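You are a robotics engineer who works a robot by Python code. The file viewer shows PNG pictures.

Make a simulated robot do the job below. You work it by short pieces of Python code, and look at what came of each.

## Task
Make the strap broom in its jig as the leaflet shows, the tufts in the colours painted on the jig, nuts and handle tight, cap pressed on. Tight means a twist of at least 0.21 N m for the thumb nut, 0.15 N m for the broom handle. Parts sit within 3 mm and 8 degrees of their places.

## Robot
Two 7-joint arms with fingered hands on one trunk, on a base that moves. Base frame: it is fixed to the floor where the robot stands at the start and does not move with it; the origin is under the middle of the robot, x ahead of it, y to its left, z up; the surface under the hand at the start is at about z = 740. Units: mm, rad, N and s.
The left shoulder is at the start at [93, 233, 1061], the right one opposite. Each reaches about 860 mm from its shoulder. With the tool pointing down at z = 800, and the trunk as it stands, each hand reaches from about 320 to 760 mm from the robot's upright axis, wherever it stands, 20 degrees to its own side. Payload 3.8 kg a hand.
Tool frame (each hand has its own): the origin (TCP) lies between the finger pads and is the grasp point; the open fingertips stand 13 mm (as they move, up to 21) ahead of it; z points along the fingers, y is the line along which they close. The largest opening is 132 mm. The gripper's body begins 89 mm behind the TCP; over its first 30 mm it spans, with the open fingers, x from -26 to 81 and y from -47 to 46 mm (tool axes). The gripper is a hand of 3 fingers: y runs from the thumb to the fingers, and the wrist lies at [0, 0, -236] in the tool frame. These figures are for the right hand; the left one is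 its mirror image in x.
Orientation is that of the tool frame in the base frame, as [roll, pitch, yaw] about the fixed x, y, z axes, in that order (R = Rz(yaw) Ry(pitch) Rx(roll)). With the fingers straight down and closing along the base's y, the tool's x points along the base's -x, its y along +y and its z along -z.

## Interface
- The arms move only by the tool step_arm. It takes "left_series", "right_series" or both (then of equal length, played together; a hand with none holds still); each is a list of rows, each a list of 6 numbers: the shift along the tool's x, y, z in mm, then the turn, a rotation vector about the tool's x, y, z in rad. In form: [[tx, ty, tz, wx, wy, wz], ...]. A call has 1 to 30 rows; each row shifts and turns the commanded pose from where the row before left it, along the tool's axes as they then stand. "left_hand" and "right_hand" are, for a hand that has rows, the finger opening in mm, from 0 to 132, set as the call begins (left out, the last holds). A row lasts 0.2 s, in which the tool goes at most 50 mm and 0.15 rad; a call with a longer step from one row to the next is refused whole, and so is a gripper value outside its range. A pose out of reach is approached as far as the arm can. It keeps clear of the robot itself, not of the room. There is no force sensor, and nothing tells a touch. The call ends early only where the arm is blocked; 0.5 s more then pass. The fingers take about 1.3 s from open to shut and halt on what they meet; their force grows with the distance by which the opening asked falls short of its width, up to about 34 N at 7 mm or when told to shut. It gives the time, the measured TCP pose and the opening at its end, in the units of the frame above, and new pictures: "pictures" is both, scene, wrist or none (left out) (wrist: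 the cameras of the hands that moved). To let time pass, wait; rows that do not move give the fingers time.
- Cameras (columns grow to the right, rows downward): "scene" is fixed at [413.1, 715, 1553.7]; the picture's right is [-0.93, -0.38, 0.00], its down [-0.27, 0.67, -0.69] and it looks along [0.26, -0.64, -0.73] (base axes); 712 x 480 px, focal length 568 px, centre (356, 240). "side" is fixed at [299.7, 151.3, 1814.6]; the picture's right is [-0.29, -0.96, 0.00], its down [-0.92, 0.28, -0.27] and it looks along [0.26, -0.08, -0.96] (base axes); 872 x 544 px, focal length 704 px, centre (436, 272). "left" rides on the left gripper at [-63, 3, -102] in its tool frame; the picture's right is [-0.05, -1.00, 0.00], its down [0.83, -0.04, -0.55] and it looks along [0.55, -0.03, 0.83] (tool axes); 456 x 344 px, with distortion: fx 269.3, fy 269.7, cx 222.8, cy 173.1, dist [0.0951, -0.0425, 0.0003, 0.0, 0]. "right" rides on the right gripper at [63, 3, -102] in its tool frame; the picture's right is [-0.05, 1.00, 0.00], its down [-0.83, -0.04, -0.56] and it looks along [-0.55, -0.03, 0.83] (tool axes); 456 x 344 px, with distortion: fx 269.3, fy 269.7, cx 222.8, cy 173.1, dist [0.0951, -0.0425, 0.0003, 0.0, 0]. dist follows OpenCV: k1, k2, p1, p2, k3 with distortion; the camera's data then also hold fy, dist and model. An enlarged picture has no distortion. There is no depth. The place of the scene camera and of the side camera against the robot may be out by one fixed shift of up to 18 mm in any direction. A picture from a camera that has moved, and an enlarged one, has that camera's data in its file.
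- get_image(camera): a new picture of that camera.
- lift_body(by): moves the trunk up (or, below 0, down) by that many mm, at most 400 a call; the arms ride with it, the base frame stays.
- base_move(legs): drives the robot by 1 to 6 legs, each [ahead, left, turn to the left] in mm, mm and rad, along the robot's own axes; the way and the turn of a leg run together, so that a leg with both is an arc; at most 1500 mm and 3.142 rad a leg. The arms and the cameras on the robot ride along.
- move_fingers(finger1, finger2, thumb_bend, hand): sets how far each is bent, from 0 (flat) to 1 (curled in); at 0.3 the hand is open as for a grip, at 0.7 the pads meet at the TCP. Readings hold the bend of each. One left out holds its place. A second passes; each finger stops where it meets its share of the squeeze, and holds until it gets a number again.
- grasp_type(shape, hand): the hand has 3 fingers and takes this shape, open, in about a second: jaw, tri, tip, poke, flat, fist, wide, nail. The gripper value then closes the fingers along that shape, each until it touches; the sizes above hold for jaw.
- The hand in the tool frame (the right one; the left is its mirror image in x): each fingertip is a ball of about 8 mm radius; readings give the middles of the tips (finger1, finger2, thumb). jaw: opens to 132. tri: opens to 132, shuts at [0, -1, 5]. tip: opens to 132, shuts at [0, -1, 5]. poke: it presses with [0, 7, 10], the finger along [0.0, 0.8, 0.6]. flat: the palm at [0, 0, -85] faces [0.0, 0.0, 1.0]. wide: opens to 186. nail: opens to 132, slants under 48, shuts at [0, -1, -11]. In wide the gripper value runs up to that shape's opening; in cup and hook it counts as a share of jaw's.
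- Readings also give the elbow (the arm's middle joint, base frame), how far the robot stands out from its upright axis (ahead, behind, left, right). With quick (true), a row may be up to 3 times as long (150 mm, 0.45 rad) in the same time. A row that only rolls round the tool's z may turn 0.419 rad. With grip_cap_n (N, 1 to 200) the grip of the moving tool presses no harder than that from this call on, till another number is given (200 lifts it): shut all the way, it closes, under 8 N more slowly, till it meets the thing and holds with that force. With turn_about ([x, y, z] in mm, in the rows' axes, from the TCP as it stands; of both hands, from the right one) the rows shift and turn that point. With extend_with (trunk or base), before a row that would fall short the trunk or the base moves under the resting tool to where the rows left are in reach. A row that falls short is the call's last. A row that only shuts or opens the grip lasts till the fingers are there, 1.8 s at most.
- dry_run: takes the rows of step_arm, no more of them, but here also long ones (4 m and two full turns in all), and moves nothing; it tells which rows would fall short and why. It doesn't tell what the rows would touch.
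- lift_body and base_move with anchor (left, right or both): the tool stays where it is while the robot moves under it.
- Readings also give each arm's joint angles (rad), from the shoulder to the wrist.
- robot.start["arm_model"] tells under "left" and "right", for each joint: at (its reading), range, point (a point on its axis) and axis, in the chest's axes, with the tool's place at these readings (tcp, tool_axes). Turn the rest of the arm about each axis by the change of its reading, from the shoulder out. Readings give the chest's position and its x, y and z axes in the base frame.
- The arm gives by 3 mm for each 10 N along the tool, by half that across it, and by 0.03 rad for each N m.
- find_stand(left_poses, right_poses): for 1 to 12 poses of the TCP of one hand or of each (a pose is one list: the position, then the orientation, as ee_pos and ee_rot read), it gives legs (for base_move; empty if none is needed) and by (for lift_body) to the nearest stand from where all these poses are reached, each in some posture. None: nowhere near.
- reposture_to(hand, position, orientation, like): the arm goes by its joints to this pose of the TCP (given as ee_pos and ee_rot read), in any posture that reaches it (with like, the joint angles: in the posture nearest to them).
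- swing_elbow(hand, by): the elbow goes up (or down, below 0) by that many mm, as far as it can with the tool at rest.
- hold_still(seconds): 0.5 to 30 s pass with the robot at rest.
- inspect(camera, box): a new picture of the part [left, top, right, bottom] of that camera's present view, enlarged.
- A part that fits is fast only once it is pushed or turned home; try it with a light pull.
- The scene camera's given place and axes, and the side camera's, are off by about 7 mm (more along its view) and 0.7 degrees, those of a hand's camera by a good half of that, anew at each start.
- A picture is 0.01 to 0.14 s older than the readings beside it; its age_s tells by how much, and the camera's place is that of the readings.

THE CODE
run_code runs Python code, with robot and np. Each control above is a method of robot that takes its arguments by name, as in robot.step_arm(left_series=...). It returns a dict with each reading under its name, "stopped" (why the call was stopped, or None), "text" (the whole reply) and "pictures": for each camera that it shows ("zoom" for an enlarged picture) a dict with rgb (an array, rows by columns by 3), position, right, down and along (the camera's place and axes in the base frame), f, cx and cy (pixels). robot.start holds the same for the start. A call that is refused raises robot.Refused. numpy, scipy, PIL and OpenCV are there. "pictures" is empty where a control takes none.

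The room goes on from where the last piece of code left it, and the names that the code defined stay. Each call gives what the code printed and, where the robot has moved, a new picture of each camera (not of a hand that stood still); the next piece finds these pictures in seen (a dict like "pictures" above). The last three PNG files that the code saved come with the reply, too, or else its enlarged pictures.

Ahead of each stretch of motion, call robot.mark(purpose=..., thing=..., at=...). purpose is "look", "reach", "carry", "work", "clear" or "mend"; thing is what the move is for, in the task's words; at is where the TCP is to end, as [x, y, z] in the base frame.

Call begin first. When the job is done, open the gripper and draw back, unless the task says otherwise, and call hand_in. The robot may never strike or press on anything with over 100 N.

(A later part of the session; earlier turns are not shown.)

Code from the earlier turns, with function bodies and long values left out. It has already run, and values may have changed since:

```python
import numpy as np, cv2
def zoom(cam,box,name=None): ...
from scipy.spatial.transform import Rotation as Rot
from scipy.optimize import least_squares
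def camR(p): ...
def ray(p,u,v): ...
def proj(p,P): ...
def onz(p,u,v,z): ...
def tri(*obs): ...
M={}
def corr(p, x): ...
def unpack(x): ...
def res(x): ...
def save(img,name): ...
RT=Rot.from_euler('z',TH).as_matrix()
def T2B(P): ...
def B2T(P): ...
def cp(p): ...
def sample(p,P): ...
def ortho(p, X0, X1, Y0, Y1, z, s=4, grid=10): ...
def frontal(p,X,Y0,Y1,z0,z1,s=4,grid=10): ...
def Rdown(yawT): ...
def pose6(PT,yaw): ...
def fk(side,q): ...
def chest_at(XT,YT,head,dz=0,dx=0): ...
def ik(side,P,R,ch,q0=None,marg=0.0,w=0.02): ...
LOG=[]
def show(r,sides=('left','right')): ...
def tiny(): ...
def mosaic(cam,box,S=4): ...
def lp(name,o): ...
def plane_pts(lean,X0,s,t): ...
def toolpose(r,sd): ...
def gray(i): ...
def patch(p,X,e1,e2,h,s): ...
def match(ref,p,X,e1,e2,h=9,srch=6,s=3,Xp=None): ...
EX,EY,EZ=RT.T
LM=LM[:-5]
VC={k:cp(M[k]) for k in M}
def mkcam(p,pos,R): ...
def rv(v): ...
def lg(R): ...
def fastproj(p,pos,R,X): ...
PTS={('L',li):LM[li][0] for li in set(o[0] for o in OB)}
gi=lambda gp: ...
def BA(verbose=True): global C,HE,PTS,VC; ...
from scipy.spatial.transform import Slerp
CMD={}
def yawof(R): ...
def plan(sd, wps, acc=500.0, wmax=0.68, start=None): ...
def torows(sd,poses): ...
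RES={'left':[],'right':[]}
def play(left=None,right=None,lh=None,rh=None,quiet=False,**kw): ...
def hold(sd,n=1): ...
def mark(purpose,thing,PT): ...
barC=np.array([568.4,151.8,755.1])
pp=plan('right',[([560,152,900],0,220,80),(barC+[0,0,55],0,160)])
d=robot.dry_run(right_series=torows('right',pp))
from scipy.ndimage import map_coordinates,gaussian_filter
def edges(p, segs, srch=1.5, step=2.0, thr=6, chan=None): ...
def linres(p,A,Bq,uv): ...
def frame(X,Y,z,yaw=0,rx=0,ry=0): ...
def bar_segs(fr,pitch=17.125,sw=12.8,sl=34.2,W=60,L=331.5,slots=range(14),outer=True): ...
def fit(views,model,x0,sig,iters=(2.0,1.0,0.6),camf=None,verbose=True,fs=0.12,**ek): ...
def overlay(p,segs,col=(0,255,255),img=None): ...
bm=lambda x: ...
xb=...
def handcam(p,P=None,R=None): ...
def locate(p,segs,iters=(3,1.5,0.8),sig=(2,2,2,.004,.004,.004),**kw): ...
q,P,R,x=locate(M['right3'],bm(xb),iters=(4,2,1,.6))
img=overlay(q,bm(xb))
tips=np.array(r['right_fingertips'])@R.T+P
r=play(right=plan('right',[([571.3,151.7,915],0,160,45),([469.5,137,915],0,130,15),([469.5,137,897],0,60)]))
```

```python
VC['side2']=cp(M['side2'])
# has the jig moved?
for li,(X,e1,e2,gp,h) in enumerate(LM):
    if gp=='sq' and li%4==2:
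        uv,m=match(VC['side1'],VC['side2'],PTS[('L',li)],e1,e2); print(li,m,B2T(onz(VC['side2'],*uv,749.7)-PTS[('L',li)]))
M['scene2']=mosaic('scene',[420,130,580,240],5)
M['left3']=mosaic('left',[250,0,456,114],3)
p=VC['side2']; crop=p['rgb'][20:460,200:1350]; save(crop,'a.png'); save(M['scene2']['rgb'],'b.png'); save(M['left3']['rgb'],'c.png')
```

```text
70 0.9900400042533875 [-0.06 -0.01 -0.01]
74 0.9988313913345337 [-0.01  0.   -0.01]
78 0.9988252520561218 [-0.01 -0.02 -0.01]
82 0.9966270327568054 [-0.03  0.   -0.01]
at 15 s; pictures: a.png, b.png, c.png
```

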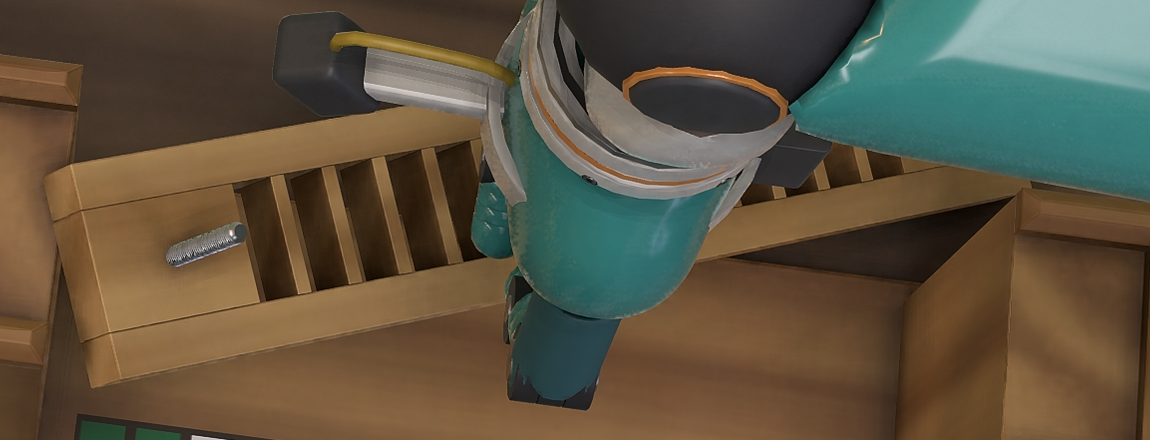

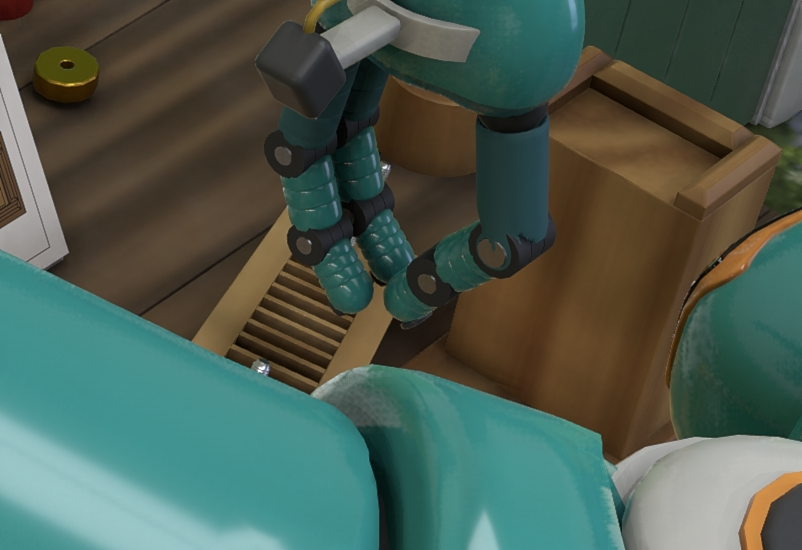

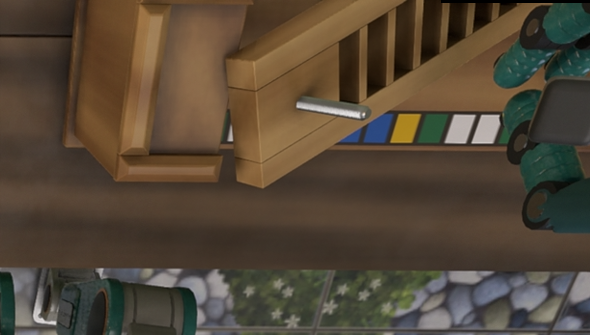

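```python
VC['scene2']=cp(M['scene2']); VC['left3']=handcam(M['left3']); VC['right4']=handcam(M['right4'])
obs=[('side2',[30,165.8,0],(271,185)),('side2',[-30,165.8,0],(319,396)),('side2',[0,141,36.3],(438,252)),
     ('left3',[30,165.8,0],(252,60)),('left3',[-30,165.8,0],(262,187)),('left3',[0,141,36.3],(366,113)),
     ('scene2',[0,141,36.3],(261,366)),('scene2',[0,-141,36.3],(386,168))]
def fr6(x): return T2B(x[:3]),RT@rv([0,0,x[3]])@rv([x[4],0,0])@rv([0,x[5],0])
def f(x):
    o,R=fr6(x); return np.concatenate([proj(VC[k],o+R@np.array(X,float))[0]-uv for k,X,uv in obs])
so=least_squares(f,[510,120,820,.3,.4,0]);print(so.x,so.fun)
BD=list(xb[4:])
xs=fit([VC['side2'],VC['scene2'],VC['left3'],VC['right4']],lambda x:bar_segs(fr6(x),*BD),so.x,[2,2,2,.02,.02,.02],iters=(2.5,1.5,1.0));print(xs,np.degrees(xs[3:]))
o,R=fr6(xs)
for c in([30,165.8,0],[-30,165.8,0],[30,165.8,-14],[-30,165.8,-14],[30,-165.8,-14],[-30,-165.8,-14],[30,0,-7],[-30,0,-7]): print(c,B2T(o+R@c))
save(np.hstack([overlay(VC['right4'],bar_segs(fr6(xs),*BD))[:400],overlay(VC['scene2'],bar_segs(fr6(xs),*BD))[100:500,100:500]]),'a.png')
```

```text
[511.4  117.7  821.93   0.43   0.4   -0.18] [ 1.23 -2.92  2.11  0.56  0.67 -1.15  0.02  2.26 -1.21  1.4  -3.73  1.52 -0.92  0.25  0.03  0.11]
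fit [(457, np.float64(0.054)), (420, np.float64(0.087)), (142, np.float64(0.515)), (283, np.float64(0.125))]
[511.01 118.26 823.14   0.43   0.4   -0.18] [ 24.79  22.9  -10.55]
[30, 165.8, 0] [474.64 267.34 892.72]
[-30, 165.8, 0] [419.3  246.49 882.6 ]
[30, 165.8, -14] [474.72 273.28 880.04]
[-30, 165.8, -14] [419.38 252.43 869.92]
[30, -165.8, -14] [602.81  -4.04 751.01]
[-30, -165.8, -14] [547.46 -24.89 740.89]
[30, 0, -7] [538.72 131.65 821.86]
[-30, 0, -7] [483.38 110.8  811.74]
at 15 s; pictures: a.png
```

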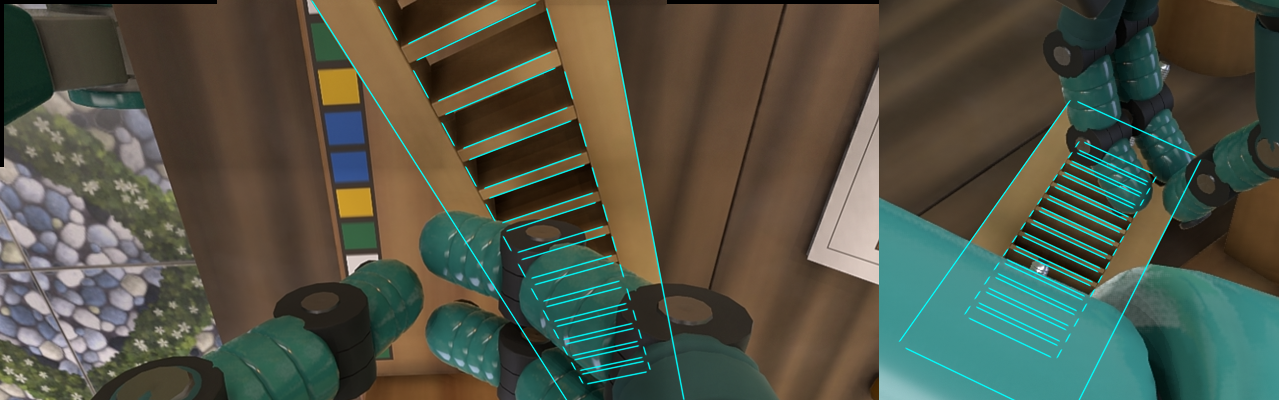

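```python
ims=[]
for k in('side1','scene0','right2','left2'):
    p=VC[k]
    ims.append(np.vstack([ortho(p,415,520,255,330,873,3.4),ortho(p,415,520,-57,18,873,3.4)]))
ims.append(np.vstack([ortho(VC['right1'],415,520,255,330,873,3.4),ortho(VC['right0'],415,520,-57,18,873,3.4)]))
save(np.hstack(ims),'a.png')
def post_segs(x):
    Xc,Yc,zt,hin,hx,hy=x;S=[]
    P=lambda a,b:T2B([Xc+a,Yc+b,zt])
    S+=[(P(-25,hin),P(25,hin),EY,0),(P(-25,-hin),P(25,-hin),EY,0)]
    return S
x=fit([VC[k] for k in('side1','scene0','right0','right1','right2')],post_segs,[467.5,136.8,873,131,31,167],[.01,3,5,3,1,1],iters=(3,1.5,1));print(x)
```

```text
fit [(40, np.float64(0.255)), (43, np.float64(0.196)), (42, np.float64(0.112)), (35, np.float64(0.093)), (48, np.float64(0.099))]
[467.5  136.74 872.54 131.    31.   167.  ]
at 15 s; pictures: a.png
```

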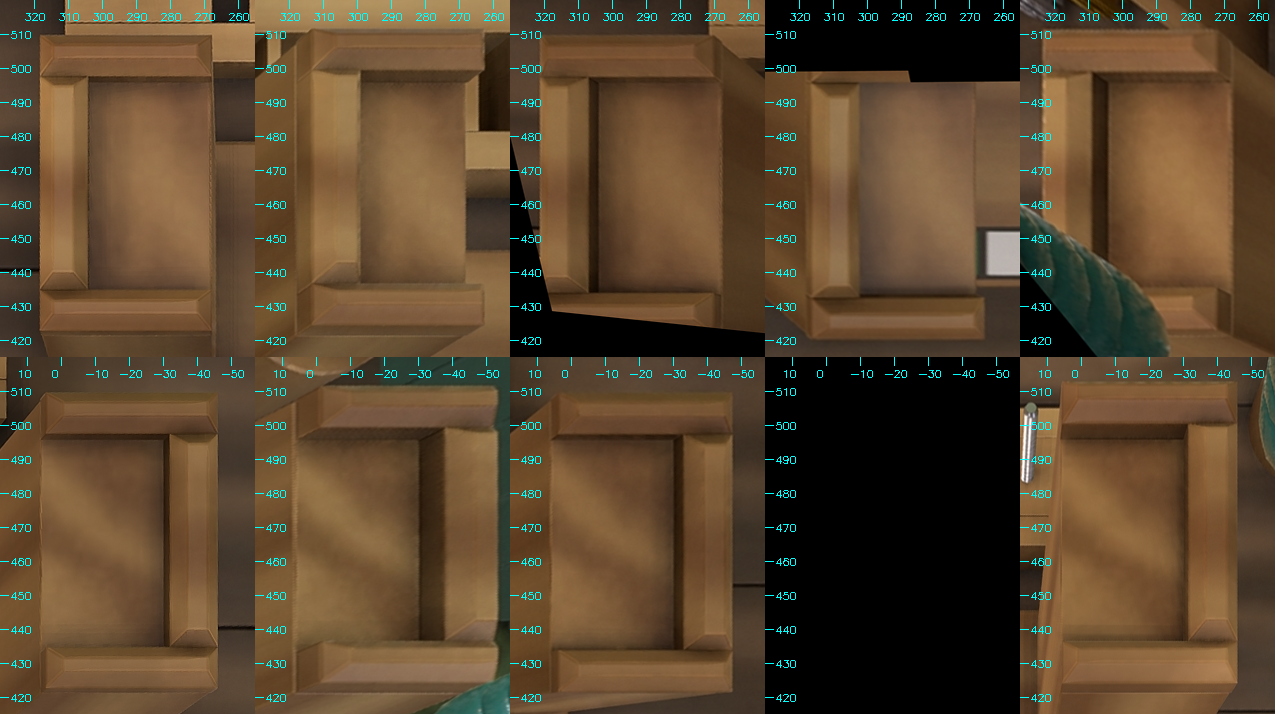

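```python
V5=[VC[k] for k in('side0','scene0','right0','right1','right2')]
x=fit(V5,lambda x:[(T2B([xb[0]-30.07,20,x[0]]),T2B([xb[0]-30.07,180,x[0]]),EZ,1)],[736],[5],iters=(6,4,3),thr=3);print('bar bottom',x)
ims=[ortho(VC[k],700,830,-100,0,736,3) for k in('side0','scene0','right0','right2')]
save(np.hstack(ims),'a.png')
ims=[frontal(VC[k],xb[0]-30.07,20,100,720,770,4) for k in('side0','scene0','right0','right2')]
save(np.hstack(ims),'b.png')
```

```text
fit [(5, np.float64(0.013)), (12, np.float64(0.02)), (9, np.float64(0.037)), (0, None), (0, None)]
bar bottom [737.88]
at 15 s; pictures: a.png, b.png
```

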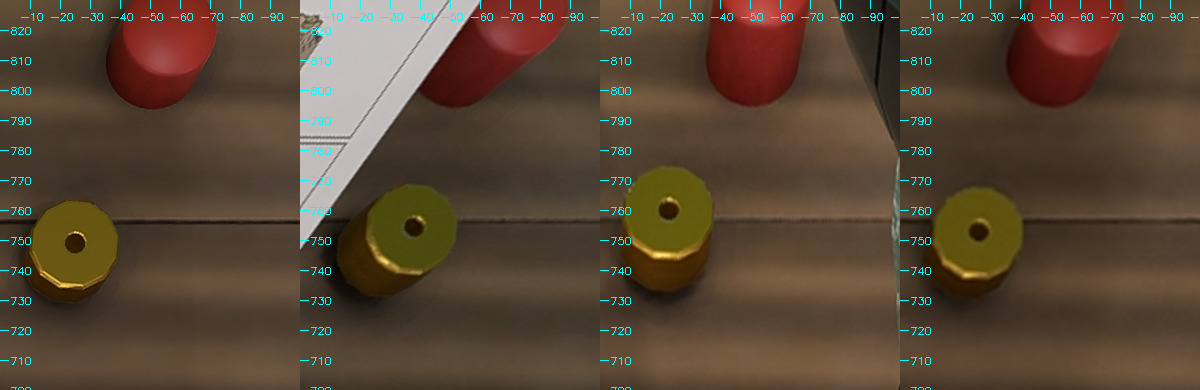

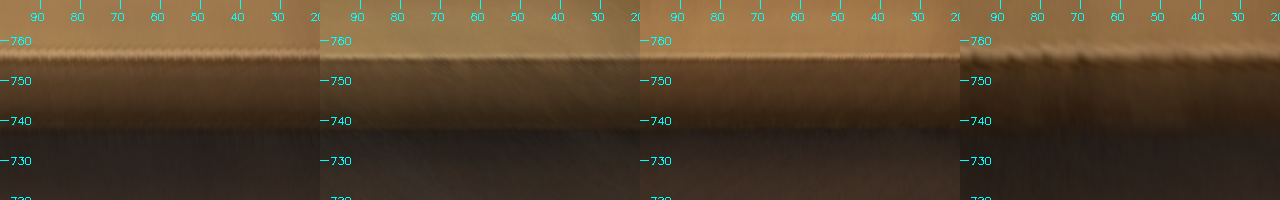

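```python
ZT=737.5; JX,JY,JZ=465.3,136.9,872.5
o,R=fr6(xs)
Rg=np.stack([np.cross(R[:,0],-R[:,2]),R[:,0],-R[:,2]],1)
ERR=np.array([-2.2,0.5,0.6])     # measured minus commanded, right hand
G=B2T(o+R@[1.0,0,-3.5])-ERR; nrm=B2T(R[:,2])
print(G,nrm)
mark('mend','slotted bar',G)
pp=plan('right',[(G+nrm*62,Rg,150,25),(G+nrm*32,Rg,100)])
d=robot.dry_run(right_series=torows('right',pp+plan('right',[(G,Rg,100)],start=pp[-1]))); print(d['text'])
if 'short' not in d['text']:
    r=play(right=pp,rh=90); print(r['right_fingertips'])
    M['right5']=mosaic('right',[0,0,456,344],2)
    q,P,Rt,x=locate(M['right5'],bar_segs(fr6(xs),*BD),iters=(3,2,1,.6)); print('tcp in bar',R.T@(P-o),x*[1,1,1,1e3,1e3,1e3])
    print('tips in bar',(np.array(r['right_fingertips'])@Rt.T+P-o)@R)
    save(overlay(q,bar_segs(fr6(xs),*BD)),'a.png')
```

```text
[514.16 119.59 819.54] [-0.01 -0.42  0.91]
every row is in reach
right fingertips at the last pose, as now bent (base frame): [[521.0, -97.0, 821.0], [520.0, -119.0, 811.0], [504.0, -107.0, 815.0]]
t 16.7 right rows 7 T [510.62 104.5  850.  ] err [-3.35 -1.52  1.48] rot [-1.2  1.  -5.7] open 88.0 q [ 1.21  1.21 -1.1   2.05  1.59 -1.06  0.59]
[[11.3, 53.0, 5.4], [-11.6, 52.4, 5.1], [0.0, -54.2, 4.7]]
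fit [(629, np.float64(0.042))]
tcp in bar [-0.8  -0.97 29.1 ] [-0.14  0.32 -1.02  0.78 -4.52 -2.21]
tips in bar [[ 52.29  10.01  23.98]
 [ 51.56 -12.89  24.34]
 [-54.97  -0.68  24.08]]
at 17 s; pictures: scene, right, side, a.png
```

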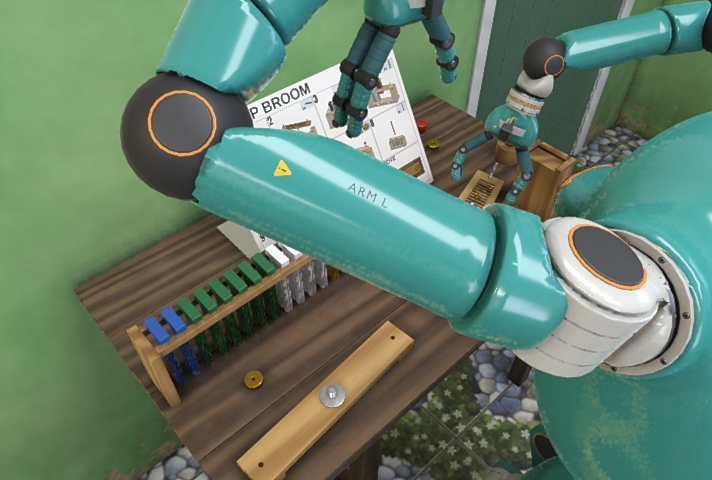

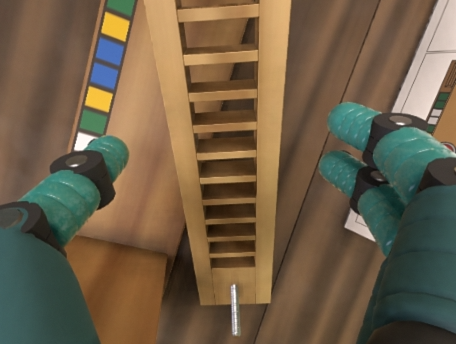

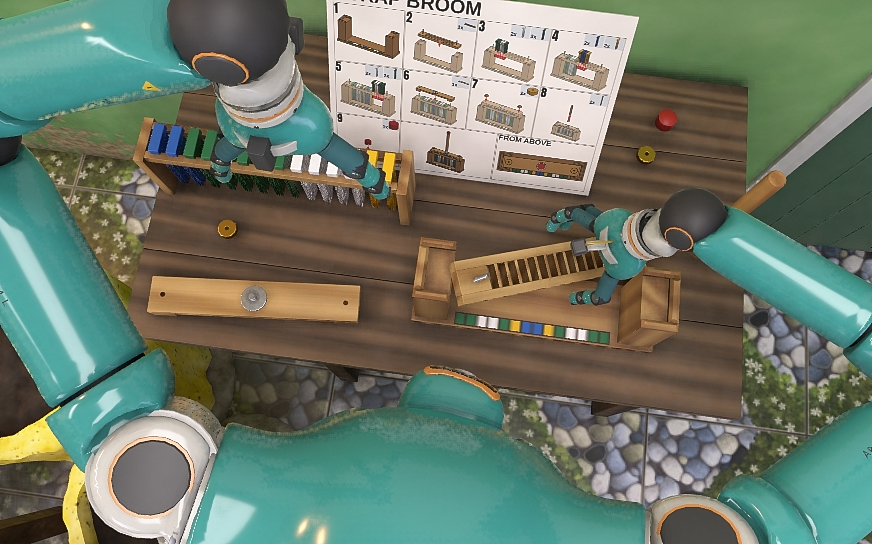

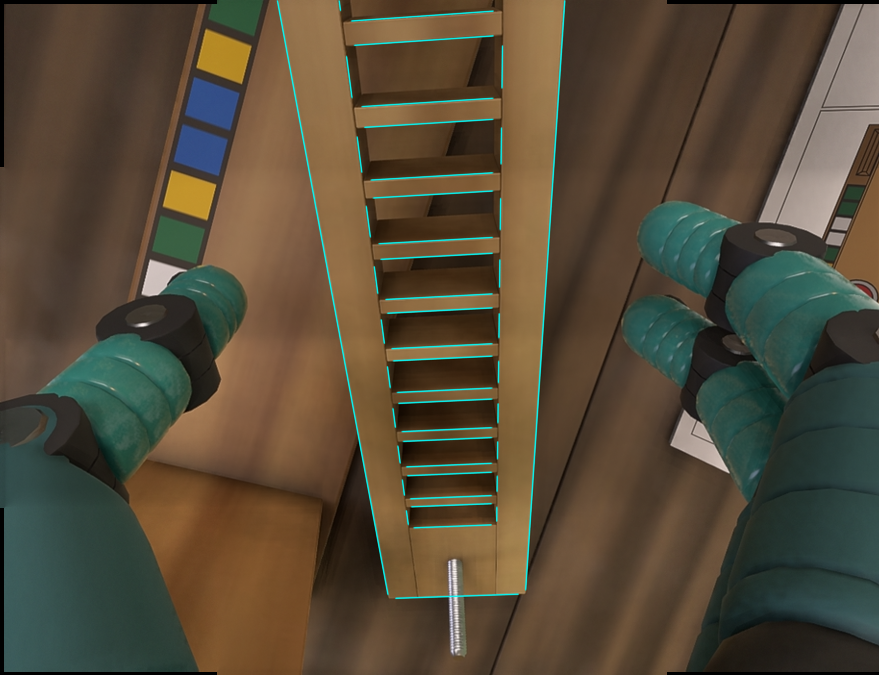

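```python
Gc=B2T(CMD['right'][0]+R@[1.6,1.0,-29.1-4.2])
mark('mend','slotted bar',Gc)
r=play(right=plan('right',[(Gc,Rg,90)]))
r=play(right=hold('right'),rh=0,grip_cap_n=30); print(r['right_fingertips'])
M['right6']=mosaic('right',[0,0,456,344],2)
q=handcam(M['right6']);P,Rt=toolpose(r,'right')
xs2=fit([q],lambda x:bar_segs(fr6(x),*BD),xs,[4,4,4,.05,.05,.05],iters=(4,2.5,1.5,1.0));print(xs2,np.degrees(xs2[3:]))
o2,R2=fr6(xs2); print('tips in bar',(np.array(r['right_fingertips'])@Rt.T+P-o2)@R2)
save(overlay(q,bar_segs(fr6(xs2),*BD)),'a.png')
```

```text
t 17.8 right rows 3 T [511.37 120.77 820.3 ] err [-3.88 -0.77  1.28] rot [-2.   2.7 -5. ] open 88.0 q [ 1.2   1.14 -1.16  2.01  1.52 -1.02  0.62]
t 19.9 right rows 1 T [511.14 120.55 819.9 ] err [-4.11 -0.98  0.88] rot [-3.8  1.9 -5. ] open 53.6 q [ 1.2   1.14 -1.16  2.01  1.51 -1.02  0.62]
[[12.2, 33.0, 5.2], [-12.2, 33.5, 4.6], [0.3, -37.4, 4.3]]
fit [(591, np.float64(0.054))]
[510.49 117.87 824.1    0.43   0.4   -0.17] [24.88 23.05 -9.47]
tips in bar [[ 34.09  12.3   -9.6 ]
 [ 34.43 -12.1   -8.83]
 [-36.38   0.85  -9.92]]
at 20 s; pictures: scene, right, side, a.png
```

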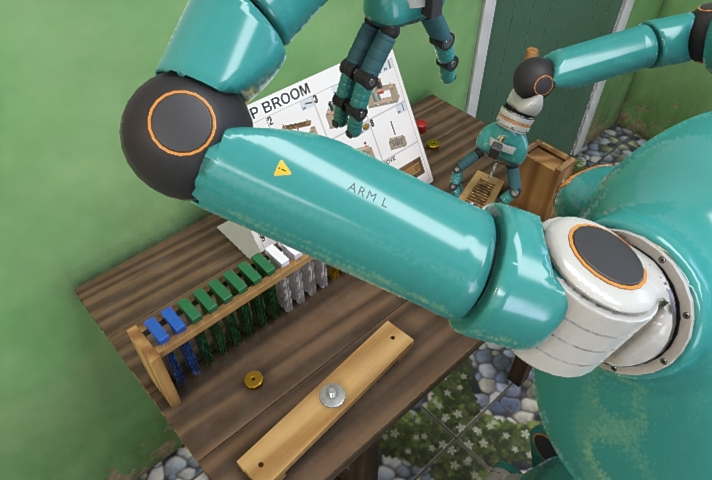

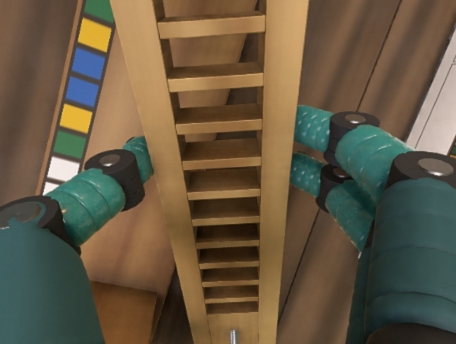

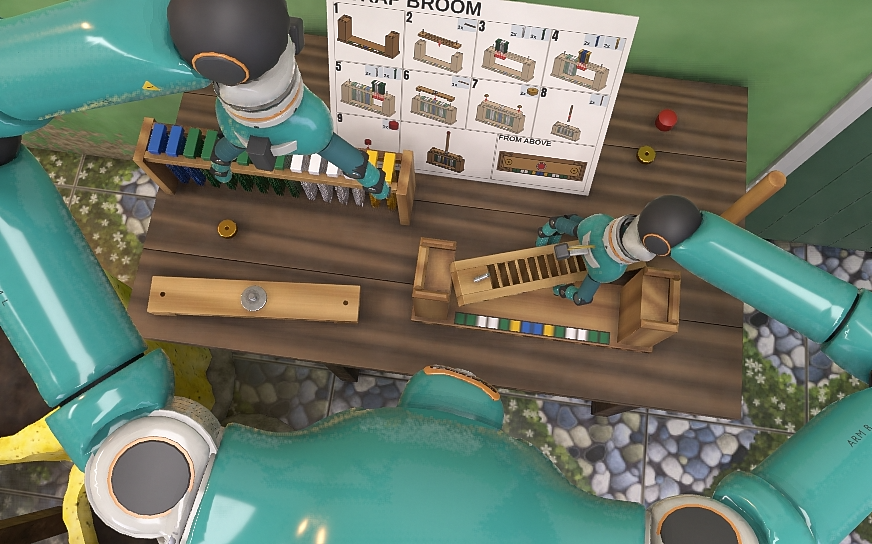

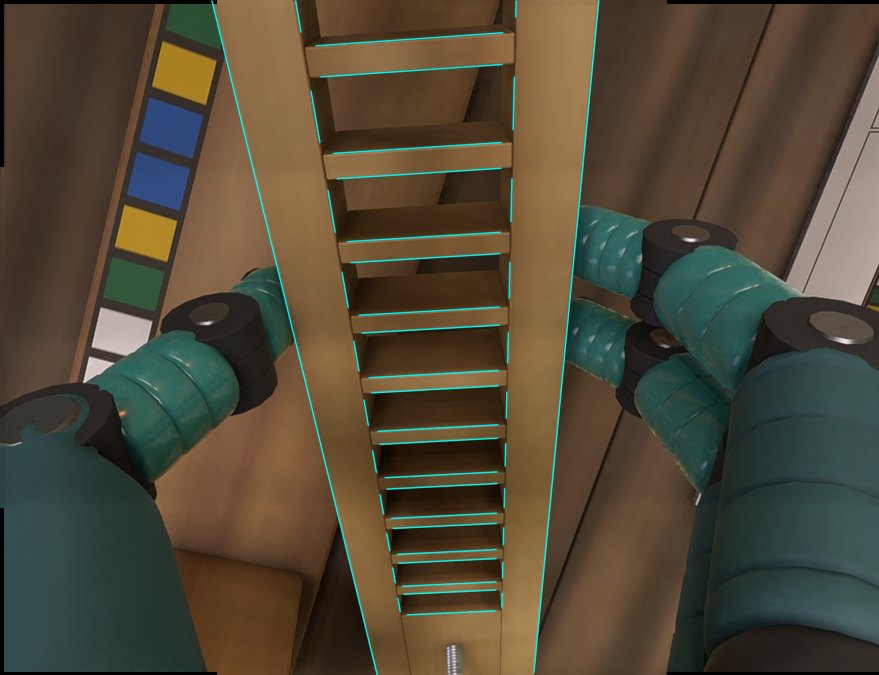

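```python
bar_in=(Rt.T@(o2-P),Rt.T@R2)
pts=np.array([[a,b,c] for a in np.linspace(-30,30,7) for b in np.linspace(-166,166,84) for c in(0,-18)])
def boxd(Q,lo,hi): return np.linalg.norm(np.maximum(np.maximum(lo-Q,Q-hi),0),axis=1).min()
JB=[((422,267.7,737),(509,317,872.5)),((422,-44,737),(509,6,872.5)),((422,267.7,737),(434.3,317,883)),((496.3,267.7,737),(509,317,883)),((422,-44,737),(434.3,6,883)),((496.3,-44,737),(509,6,883))]
ERR=np.array([-3.,0,1.0])
tgt=np.array([JX,JY,JZ+18+20-4.5])-ERR+[1,0,0]
pp=plan('right',[(Gc+[0,0,16],Rg,70,8),([508,130,925],14,120,15),(tgt+[0,0,14],0,100,10),(tgt,0,50)],wmax=0.45)
for p_,R_ in pp:
    Q=B2T((pts@bar_in[1].T+bar_in[0])@R_.T+p_)+ERR
    print(round(min(boxd(Q,np.array(a),np.array(b)) for a,b in JB),1),end=' ')
mark('carry','slotted bar',tgt)
r=play(right=pp); print(r['right_fingertips'])
M['right7']=mosaic('right',[0,0,456,344],2)
M['side3']=mosaic('side',[400,225,720,365],5);VC['side3']=cp(M['side3'])
save(M['right7']['rgb'],'a.png'); save(cv2.resize(M['side3']['rgb'],None,fx=.7,fy=.7,interpolation=cv2.INTER_AREA),'b.png')
```

```text
7.4 9.1 11.1 8.7 4.3 7.8 25.8 26.1 23.4 15.9 8.3 t 22.5 right rows 11 T [467.37 136.12 907.1 ] err [-1.93 -0.78  2.1 ] rot [2.  3.6 4.3] open 53.6 q [ 1.57  0.97 -1.23  2.19  1.52 -1.54  1.5 ]
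[[12.2, 33.0, 5.2], [-12.2, 33.5, 4.6], [0.3, -37.4, 4.3]]
at 23 s; pictures: scene, right, side, a.png, b.png
```

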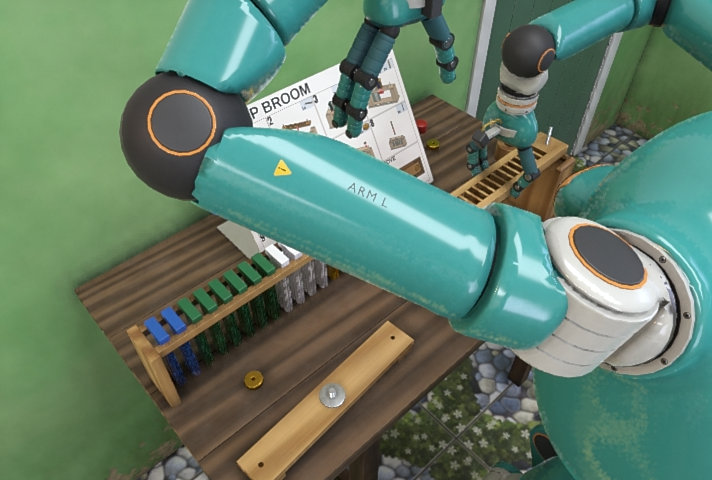

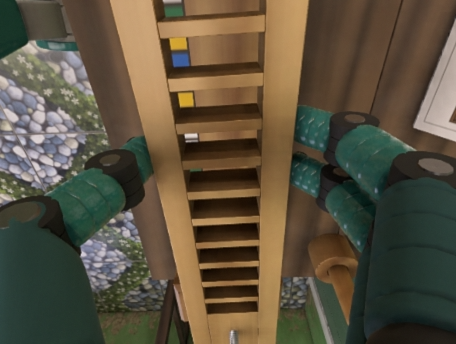

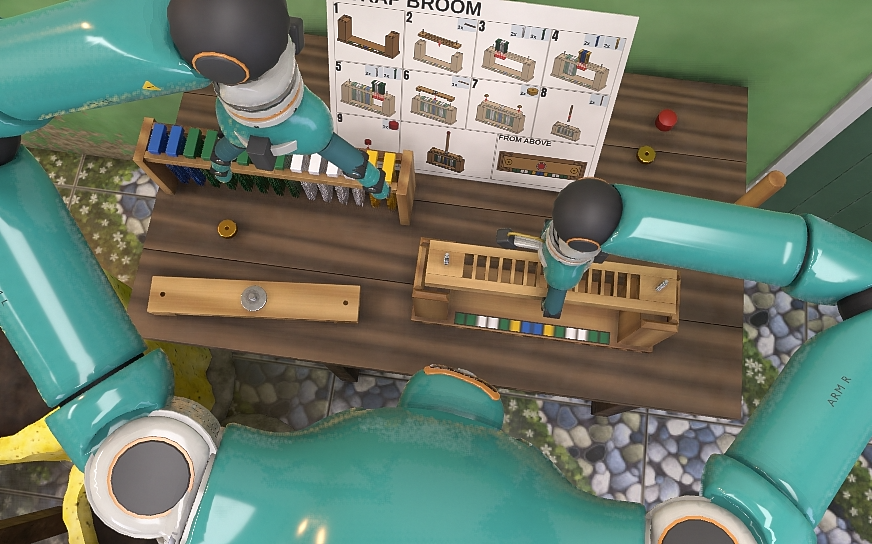

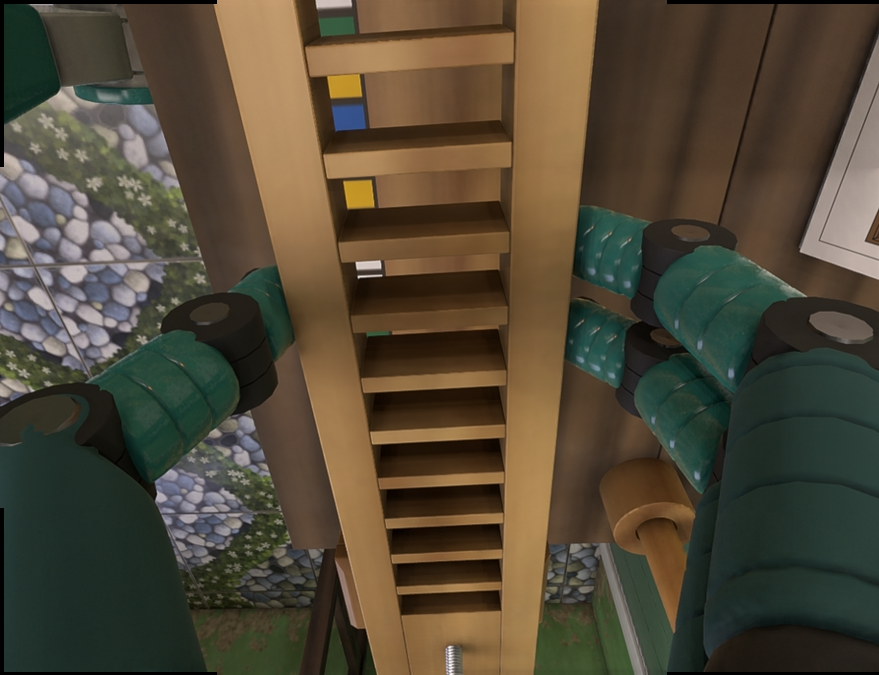

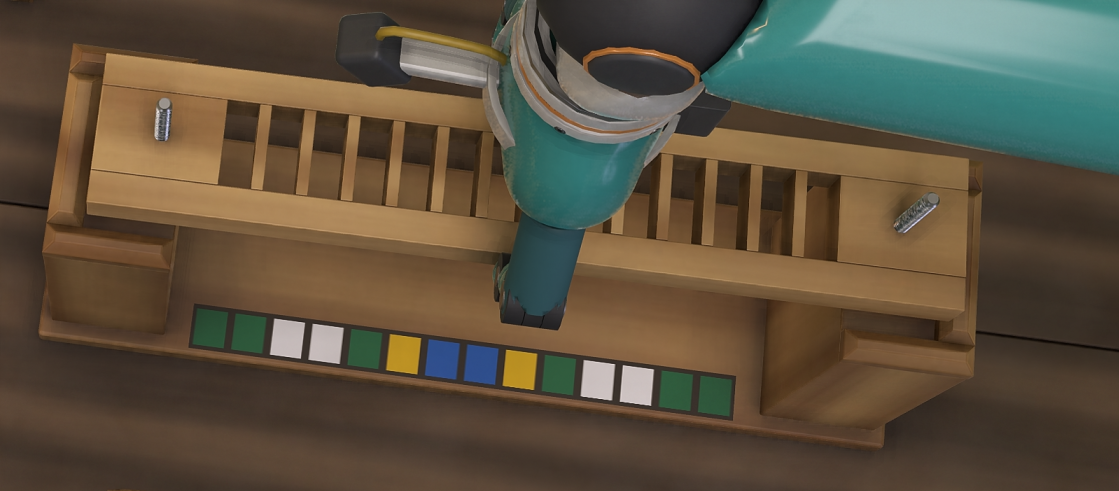

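```python
M['scene3']=mosaic('scene',[440,120,580,220],5);VC['scene3']=cp(M['scene3'])
P,Rt=toolpose(r,'right'); o3=B2T(P+Rt@bar_in[0]); print(o3)
x3=fit([VC['side3'],VC['scene3']],lambda x:bar_segs(fr6(x),*BD),[*o3,0,0,0],[3,3,3,.02,.02,.02],iters=(3,2,1,.6));print(x3[:3],x3[3:]*1000)
q=handcam(M['right7'])
x4=fit([q],lambda x:bar_segs(fr6(x),*BD),x3,[3,3,3,.02,.02,.02],iters=(3,2,1,.6));print(x4[:3],x4[3:]*1000)
tiny()
```

```text
[466.56 135.72 912.05]
fit [(763, np.float64(0.066)), (586, np.float64(0.051))]
[466.91 136.41 910.6 ] [ 9.51  6.15 25.75]
fit [(574, np.float64(0.029))]
[466.54 135.69 911.91] [ 9.65  6.83 22.64]
at 23 s; pictures: a.png
```

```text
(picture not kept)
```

```python
def retarget(sd,fr_now,fr_goal):
    # commanded pose that takes the held thing from fr_now to fr_goal
    dR=fr_goal[1]@fr_now[1].T; P,R=CMD[sd]
    return B2T(fr_goal[0]+dR@(P-fr_now[0])),dR@R
now=fr6(np.r_[x3[:3],(x3[3:]+x4[3:])/2])
a,Ra=retarget('right',now,fr6([JX,JY,JZ+18+11,0,0,0])); b,_=retarget('right',now,fr6([JX,JY,JZ+18-0.7,0,0,0]))
mark('carry','slotted bar',b)
r=play(right=plan('right',[(a,Ra,30),(b,Ra,30)]))
M['side4']=mosaic('side',[400,225,720,365],5);VC['side4']=cp(M['side4'])
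M['scene3']=mosaic('scene',[440,120,580,220],5);VC['scene3']=cp(M['scene3'])
x3=fit([VC['side4'],VC['scene3']],lambda x:bar_segs(fr6(x),*BD),[JX,JY,JZ+18,0,0,0],[3,3,3,.02,.02,.02],iters=(3,2,1,.6));print(x3[:3],x3[3:]*1000)
# heads in the rack
def head_segs(fr,w=16,l=44,sides=(0,1,2,3)):
    o,R=fr;ex,ey,ez=R.T;P=lambda x,y:o+x*ex+y*ey
    S=[(P(-l/2+3,w/2),P(l/2-3,w/2),ey,0),(P(-l/2+3,-w/2),P(l/2-3,-w/2),ey,0),(P(l/2,-w/2+3),P(l/2,w/2-3),ex,0),(P(-l/2,-w/2+3),P(-l/2,w/2-3),ex,0)]
    return [S[i] for i in sides]
save(np.vstack([ortho(VC[k],575,635,365,485,879.3,8,5) for k in('side0','scene0')]),'a.png')
```

```text
t 23.6 right rows 4 T [466.47 135.69 886.8 ] err [-1.37 -1.64  2.54] rot [ 0.3  0.7 -1.9] open 53.6 q [ 1.54  0.95 -1.26  2.21  1.44 -1.52  1.55]
fit [(730, np.float64(0.079)), (498, np.float64(0.054))]
[464.88 136.91 891.12] [-3.46 -0.22  2.89]
at 24 s; pictures: scene, right, side, a.png
```

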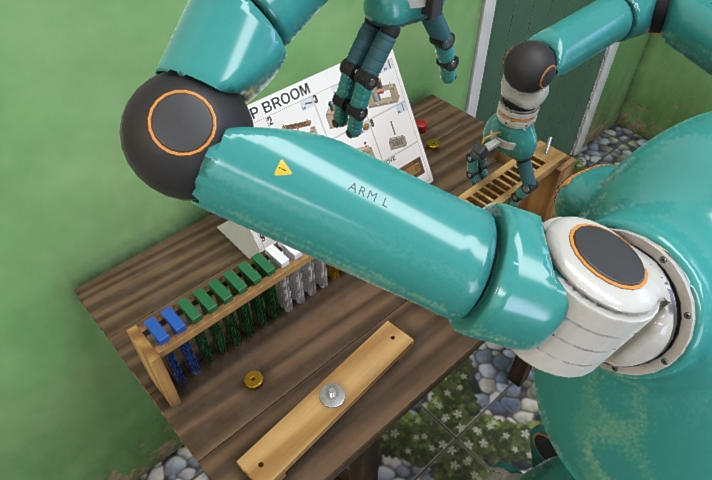

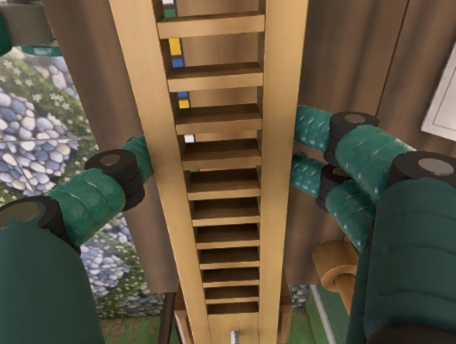

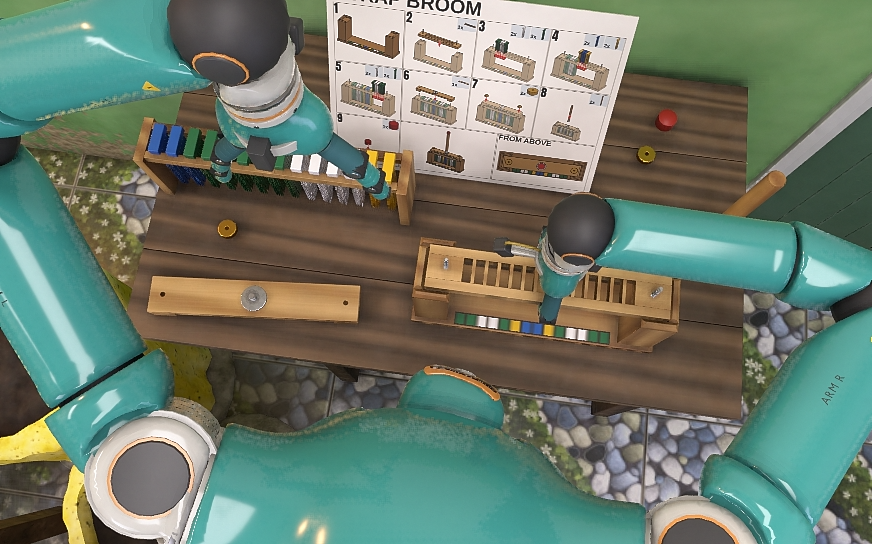

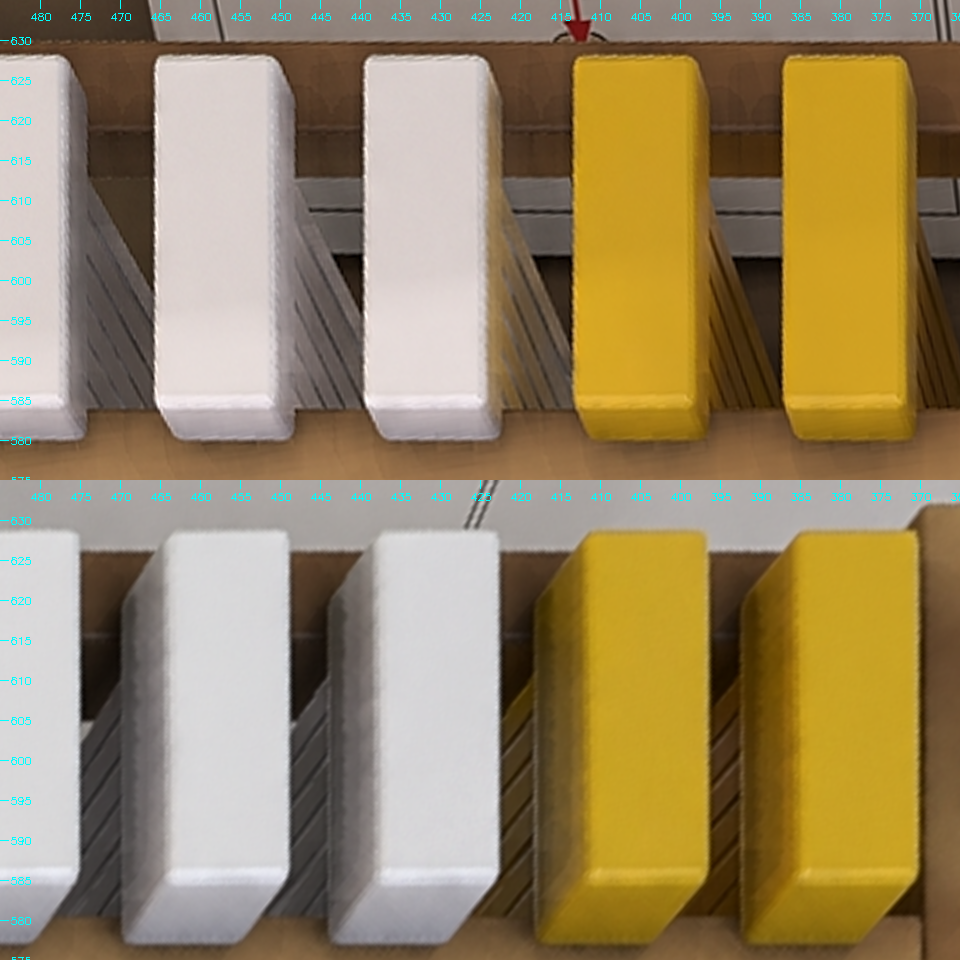

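```python
RX,RZ=605.7,881.4
RY=[379.0+26.1*(13-i) for i in range(14)]
mark('clear','slotted bar',[400,-215,1030])
r=play(right=hold('right'),rh=84)
c=B2T(CMD['right'][0])
pr=plan('right',[(c+[0,0,75],0,160,30),([400,-215,1030],45,230)])
pl=plan('left',[([RX,RY[7],1010],0,220,60),([RX,RY[7],925],0,160)])
mark('reach','green tuft',[RX,RY[7],884])
N=max(len(pr),len(pl));pr+=[pr[-1]]*(N-len(pr));pl+=[pl[-1]]*(N-len(pl))
d=robot.dry_run(right_series=torows('right',pr),left_series=torows('left',pl)); print(d['text'])
if 'short' not in d['text']:
    r=play(left=pl,right=pr,lh=62); print(r['left_fingertips'])
    M['left4']=mosaic('left',[0,0,456,344],2); save(M['left4']['rgb'],'a.png')
    M['side5']=mosaic('side',[400,225,720,365],5);VC['side5']=cp(M['side5'])
    xj=fit([VC['side5']],lambda x:bar_segs(frame(*x),*BD),[JX,JY,JZ+18.3,0],[3,3,3,.02],iters=(2,1,.6));print(xj[:3],xj[3:]*1000)
```

```text
t 25.1 right rows 1 T [464.82 135.91 885.3 ] err [-3.02 -1.42  1.04] rot [ 0.3  2.7 -2. ] open 82.8 q [ 1.54  0.95 -1.26  2.21  1.44 -1.52  1.55]
every row is in reach
left fingertips at the last pose, as now bent (base frame): [[839.0, 185.0, 920.0], [849.0, 207.0, 920.0], [709.0, 259.0, 920.0]]
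right fingertips at the last pose, as now bent (base frame): [[312.0, -336.0, 1027.0], [320.0, -358.0, 1027.0], [221.0, -381.0, 1028.0]]
t 28.6 left rows 16 T [605.61 535.92 924.4 ] err [-0.09  0.32 -0.6 ] rot [-6.   2.6  2.3] open 61.4 q [ 1.44  1.32 -1.13  1.78 -1.53  1.51 -2.3 ]
t 28.6 right rows 16 T [ 398.15 -216.57 1032.2 ] err [-1.85 -1.57  2.2 ] rot [-0.4  3.2 -5.1] open 83.2 q [ 1.41  2.15 -1.12  2.1   1.97 -1.47 -0.5 ]
[[-11.9, 38.8, 4.8], [12.1, 39.2, 4.1], [0.3, -40.1, 4.5]]
fit [(910, np.float64(0.062))]
[464.97 136.89 890.94] [-3.06]
at 29 s; pictures: scene, right, left, side, a.png
```

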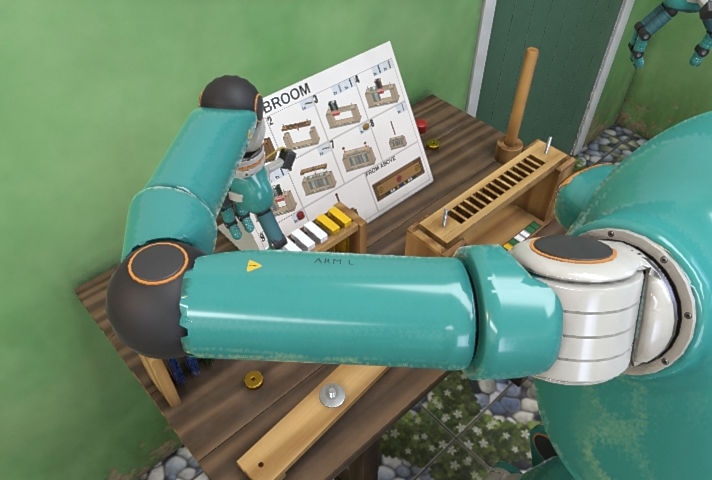

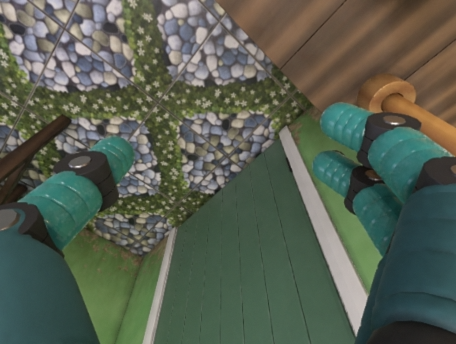

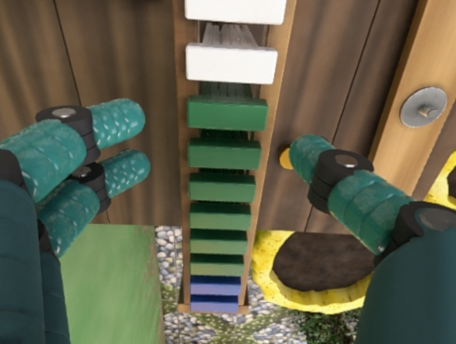

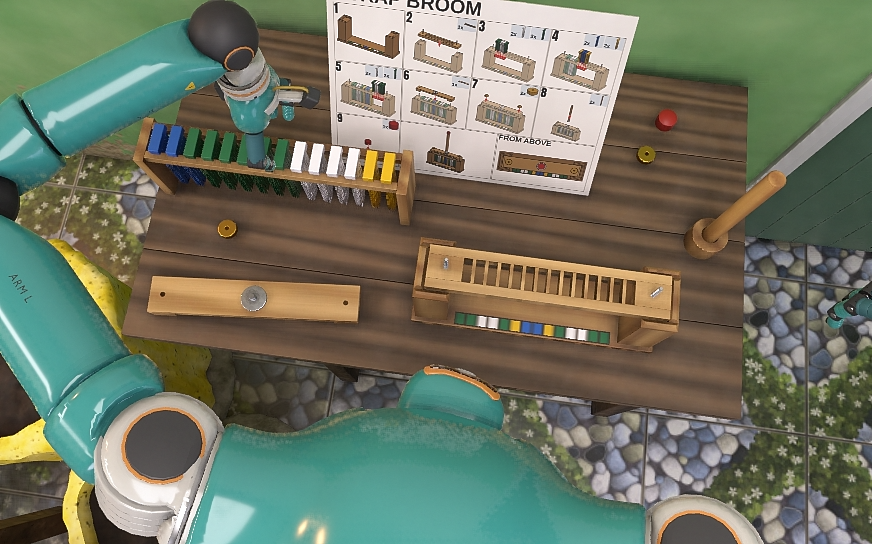

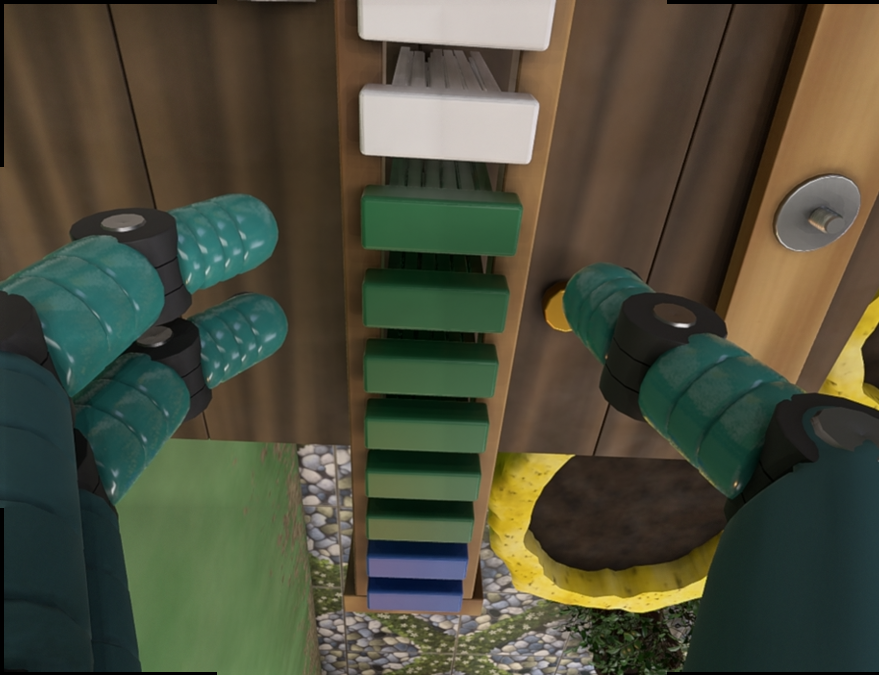

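```python
def redge(cpos,A,Bq,n1,n2,r_):
    # silhouette of a rounded edge between outward normals n1,n2; None if it is not a silhouette
    A=A-r_*(n1+n2);Bq=Bq-r_*(n1+n2);v=(A+Bq)/2-cpos;D=(Bq-A)/np.linalg.norm(Bq-A)
    n=np.cross(D,v);n/=np.linalg.norm(n)
    if n@(n1+n2)<0:n=-n
    if n@n1<-0.02 or n@n2<-0.02: return None
    return (A+r_*n,Bq+r_*n,n,0)
def head_sil(cpos,fr,w=16,l=44,h=12,r_=1.3,bottom=False):
    o,R=fr;ex,ey,ez=R.T;P=lambda x,y,z=0:o+x*ex+y*ey+z*ez;S=[]
    for s_ in(1,-1):
        S.append(redge(cpos,P(-l/2+3,s_*w/2),P(l/2-3,s_*w/2),s_*ey,ez,r_))
        S.append(redge(cpos,P(s_*l/2,-w/2+3),P(s_*l/2,w/2-3),s_*ex,ez,r_))
        if bottom: S.append(redge(cpos,P(-l/2+3,s_*w/2,-h),P(l/2-3,s_*w/2,-h),s_*ey,-ez,r_))
    return [s_ for s_ in S if s_ is not None]
def multifit(items,x0,sig,iters=(2,1,.6),fs=0.12,verbose=True,**ek):
    # items: list of functions x -> (camera, segs)
    x=np.array(x0,float);x0=x.copy();sig=np.array(sig,float)
    for sr in iters:
        E=[]
        for it in items:
            p,S=it(x); ee=edges(p,S,srch=sr,**ek); E.append((np.array([e[0] for e in ee],int),np.array([e[2] for e in ee]),len(S)))
        def f(x,parts=False):
            r=[]
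            for it,(i,uv,n) in zip(items,E):
                p,S=it(x)
                if len(i)==0 or len(S)!=n: r.append(np.zeros(len(i)) if len(i)==0 else np.ones(len(i)));continue
                A=np.array([s[0] for s in S]);Bq=np.array([s[1] for s in S]); r.append(linres(p,A[i],Bq[i],uv))
            return r if parts else np.concatenate(r+[fs*(x-x0)/sig])
        x=least_squares(f,x,loss='cauchy',f_scale=max(fs,sr/6),x_scale=sig,max_nfev=15).x
    if verbose: print('fit',[(len(r_),float(np.median(np.abs(r_)).round(3)) if len(r_) else None) for r_ in f(x,True)])
    return x
def prep(p):
    if '_g' not in p: p['_g']=gaussian_filter(gray(p['rgb']),0.8)
    return p
def rack(cpos,x,ids=range(14)):
    X,Y0,pit,z,w,l,yw=x
    return sum([head_sil(cpos,frame(X-yw*pit*(6.5-i),Y0+pit*(6.5-i),z),w,l) for i in ids],[])
prep(VC['side0']);prep(VC['scene0']);p4=prep(M['left4']);P,Rt=toolpose(r,'left')
def lc(x): return handcam(p4,P+T2B(x[7:10]),rv(T2B(x[10:13]))@Rt)
xr=multifit([lambda x:(VC['side0'],rack(VC['side0']['position'],x[:7])),lambda x:(VC['scene0'],rack(VC['scene0']['position'],x[:7])),
   lambda x:(lc(x),rack(lc(x)['position'],x[:7],[0,1,2,3,4,5,6,7,8,9]))],
   [RX,379+6.5*26.1,26.1,RZ,16,44,0]+[0]*6,[2,2,.2,2,1,1,.003,3,3,3,.006,.006,.006],iters=(2.5,1.5,1,.6),thr=4)
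print(xr[:7],xr[6],xr[7:10],xr[10:]*1000)
q=lc(xr);img=overlay(q,rack(q['position'],xr[:7]))
Pt=P+T2B(xr[7:10]);Rtt=rv(T2B(xr[10:13]))@Rt
def balls(img,q,P,R,tips,rad=8):
    for t_ in np.array(tips)@R.T+P:
        v=t_-q['position'];d=np.linalg.norm(v);v/=d;a=np.cross(v,[1,0,0]);a/=np.linalg.norm(a);b=np.cross(v,a)
        an=np.linspace(0,2*np.pi,40)[:,None]
        cv2.polylines(img,[((proj(q,t_+rad*(np.cos(an)*a+np.sin(an)*b))-.5)*16).astype(np.int32)],True,(255,255,0),1,cv2.LINE_AA,4)
    return img
img=balls(img,q,Pt,Rtt,r['left_fingertips'])
save(cv2.resize(img[130:420,150:700],None,fx=2,fy=2,interpolation=cv2.INTER_CUBIC),'a.png')
```

```text
fit [(297, 0.033), (312, 0.047), (240, 0.038)]
[606.43 549.02  26.17 881.2   16.24  43.    -0.  ] -0.001804248012659169 [ 2.69  4.98 -2.79] [-1.15 -6.55 -1.37]
at 29 s; pictures: a.png
```

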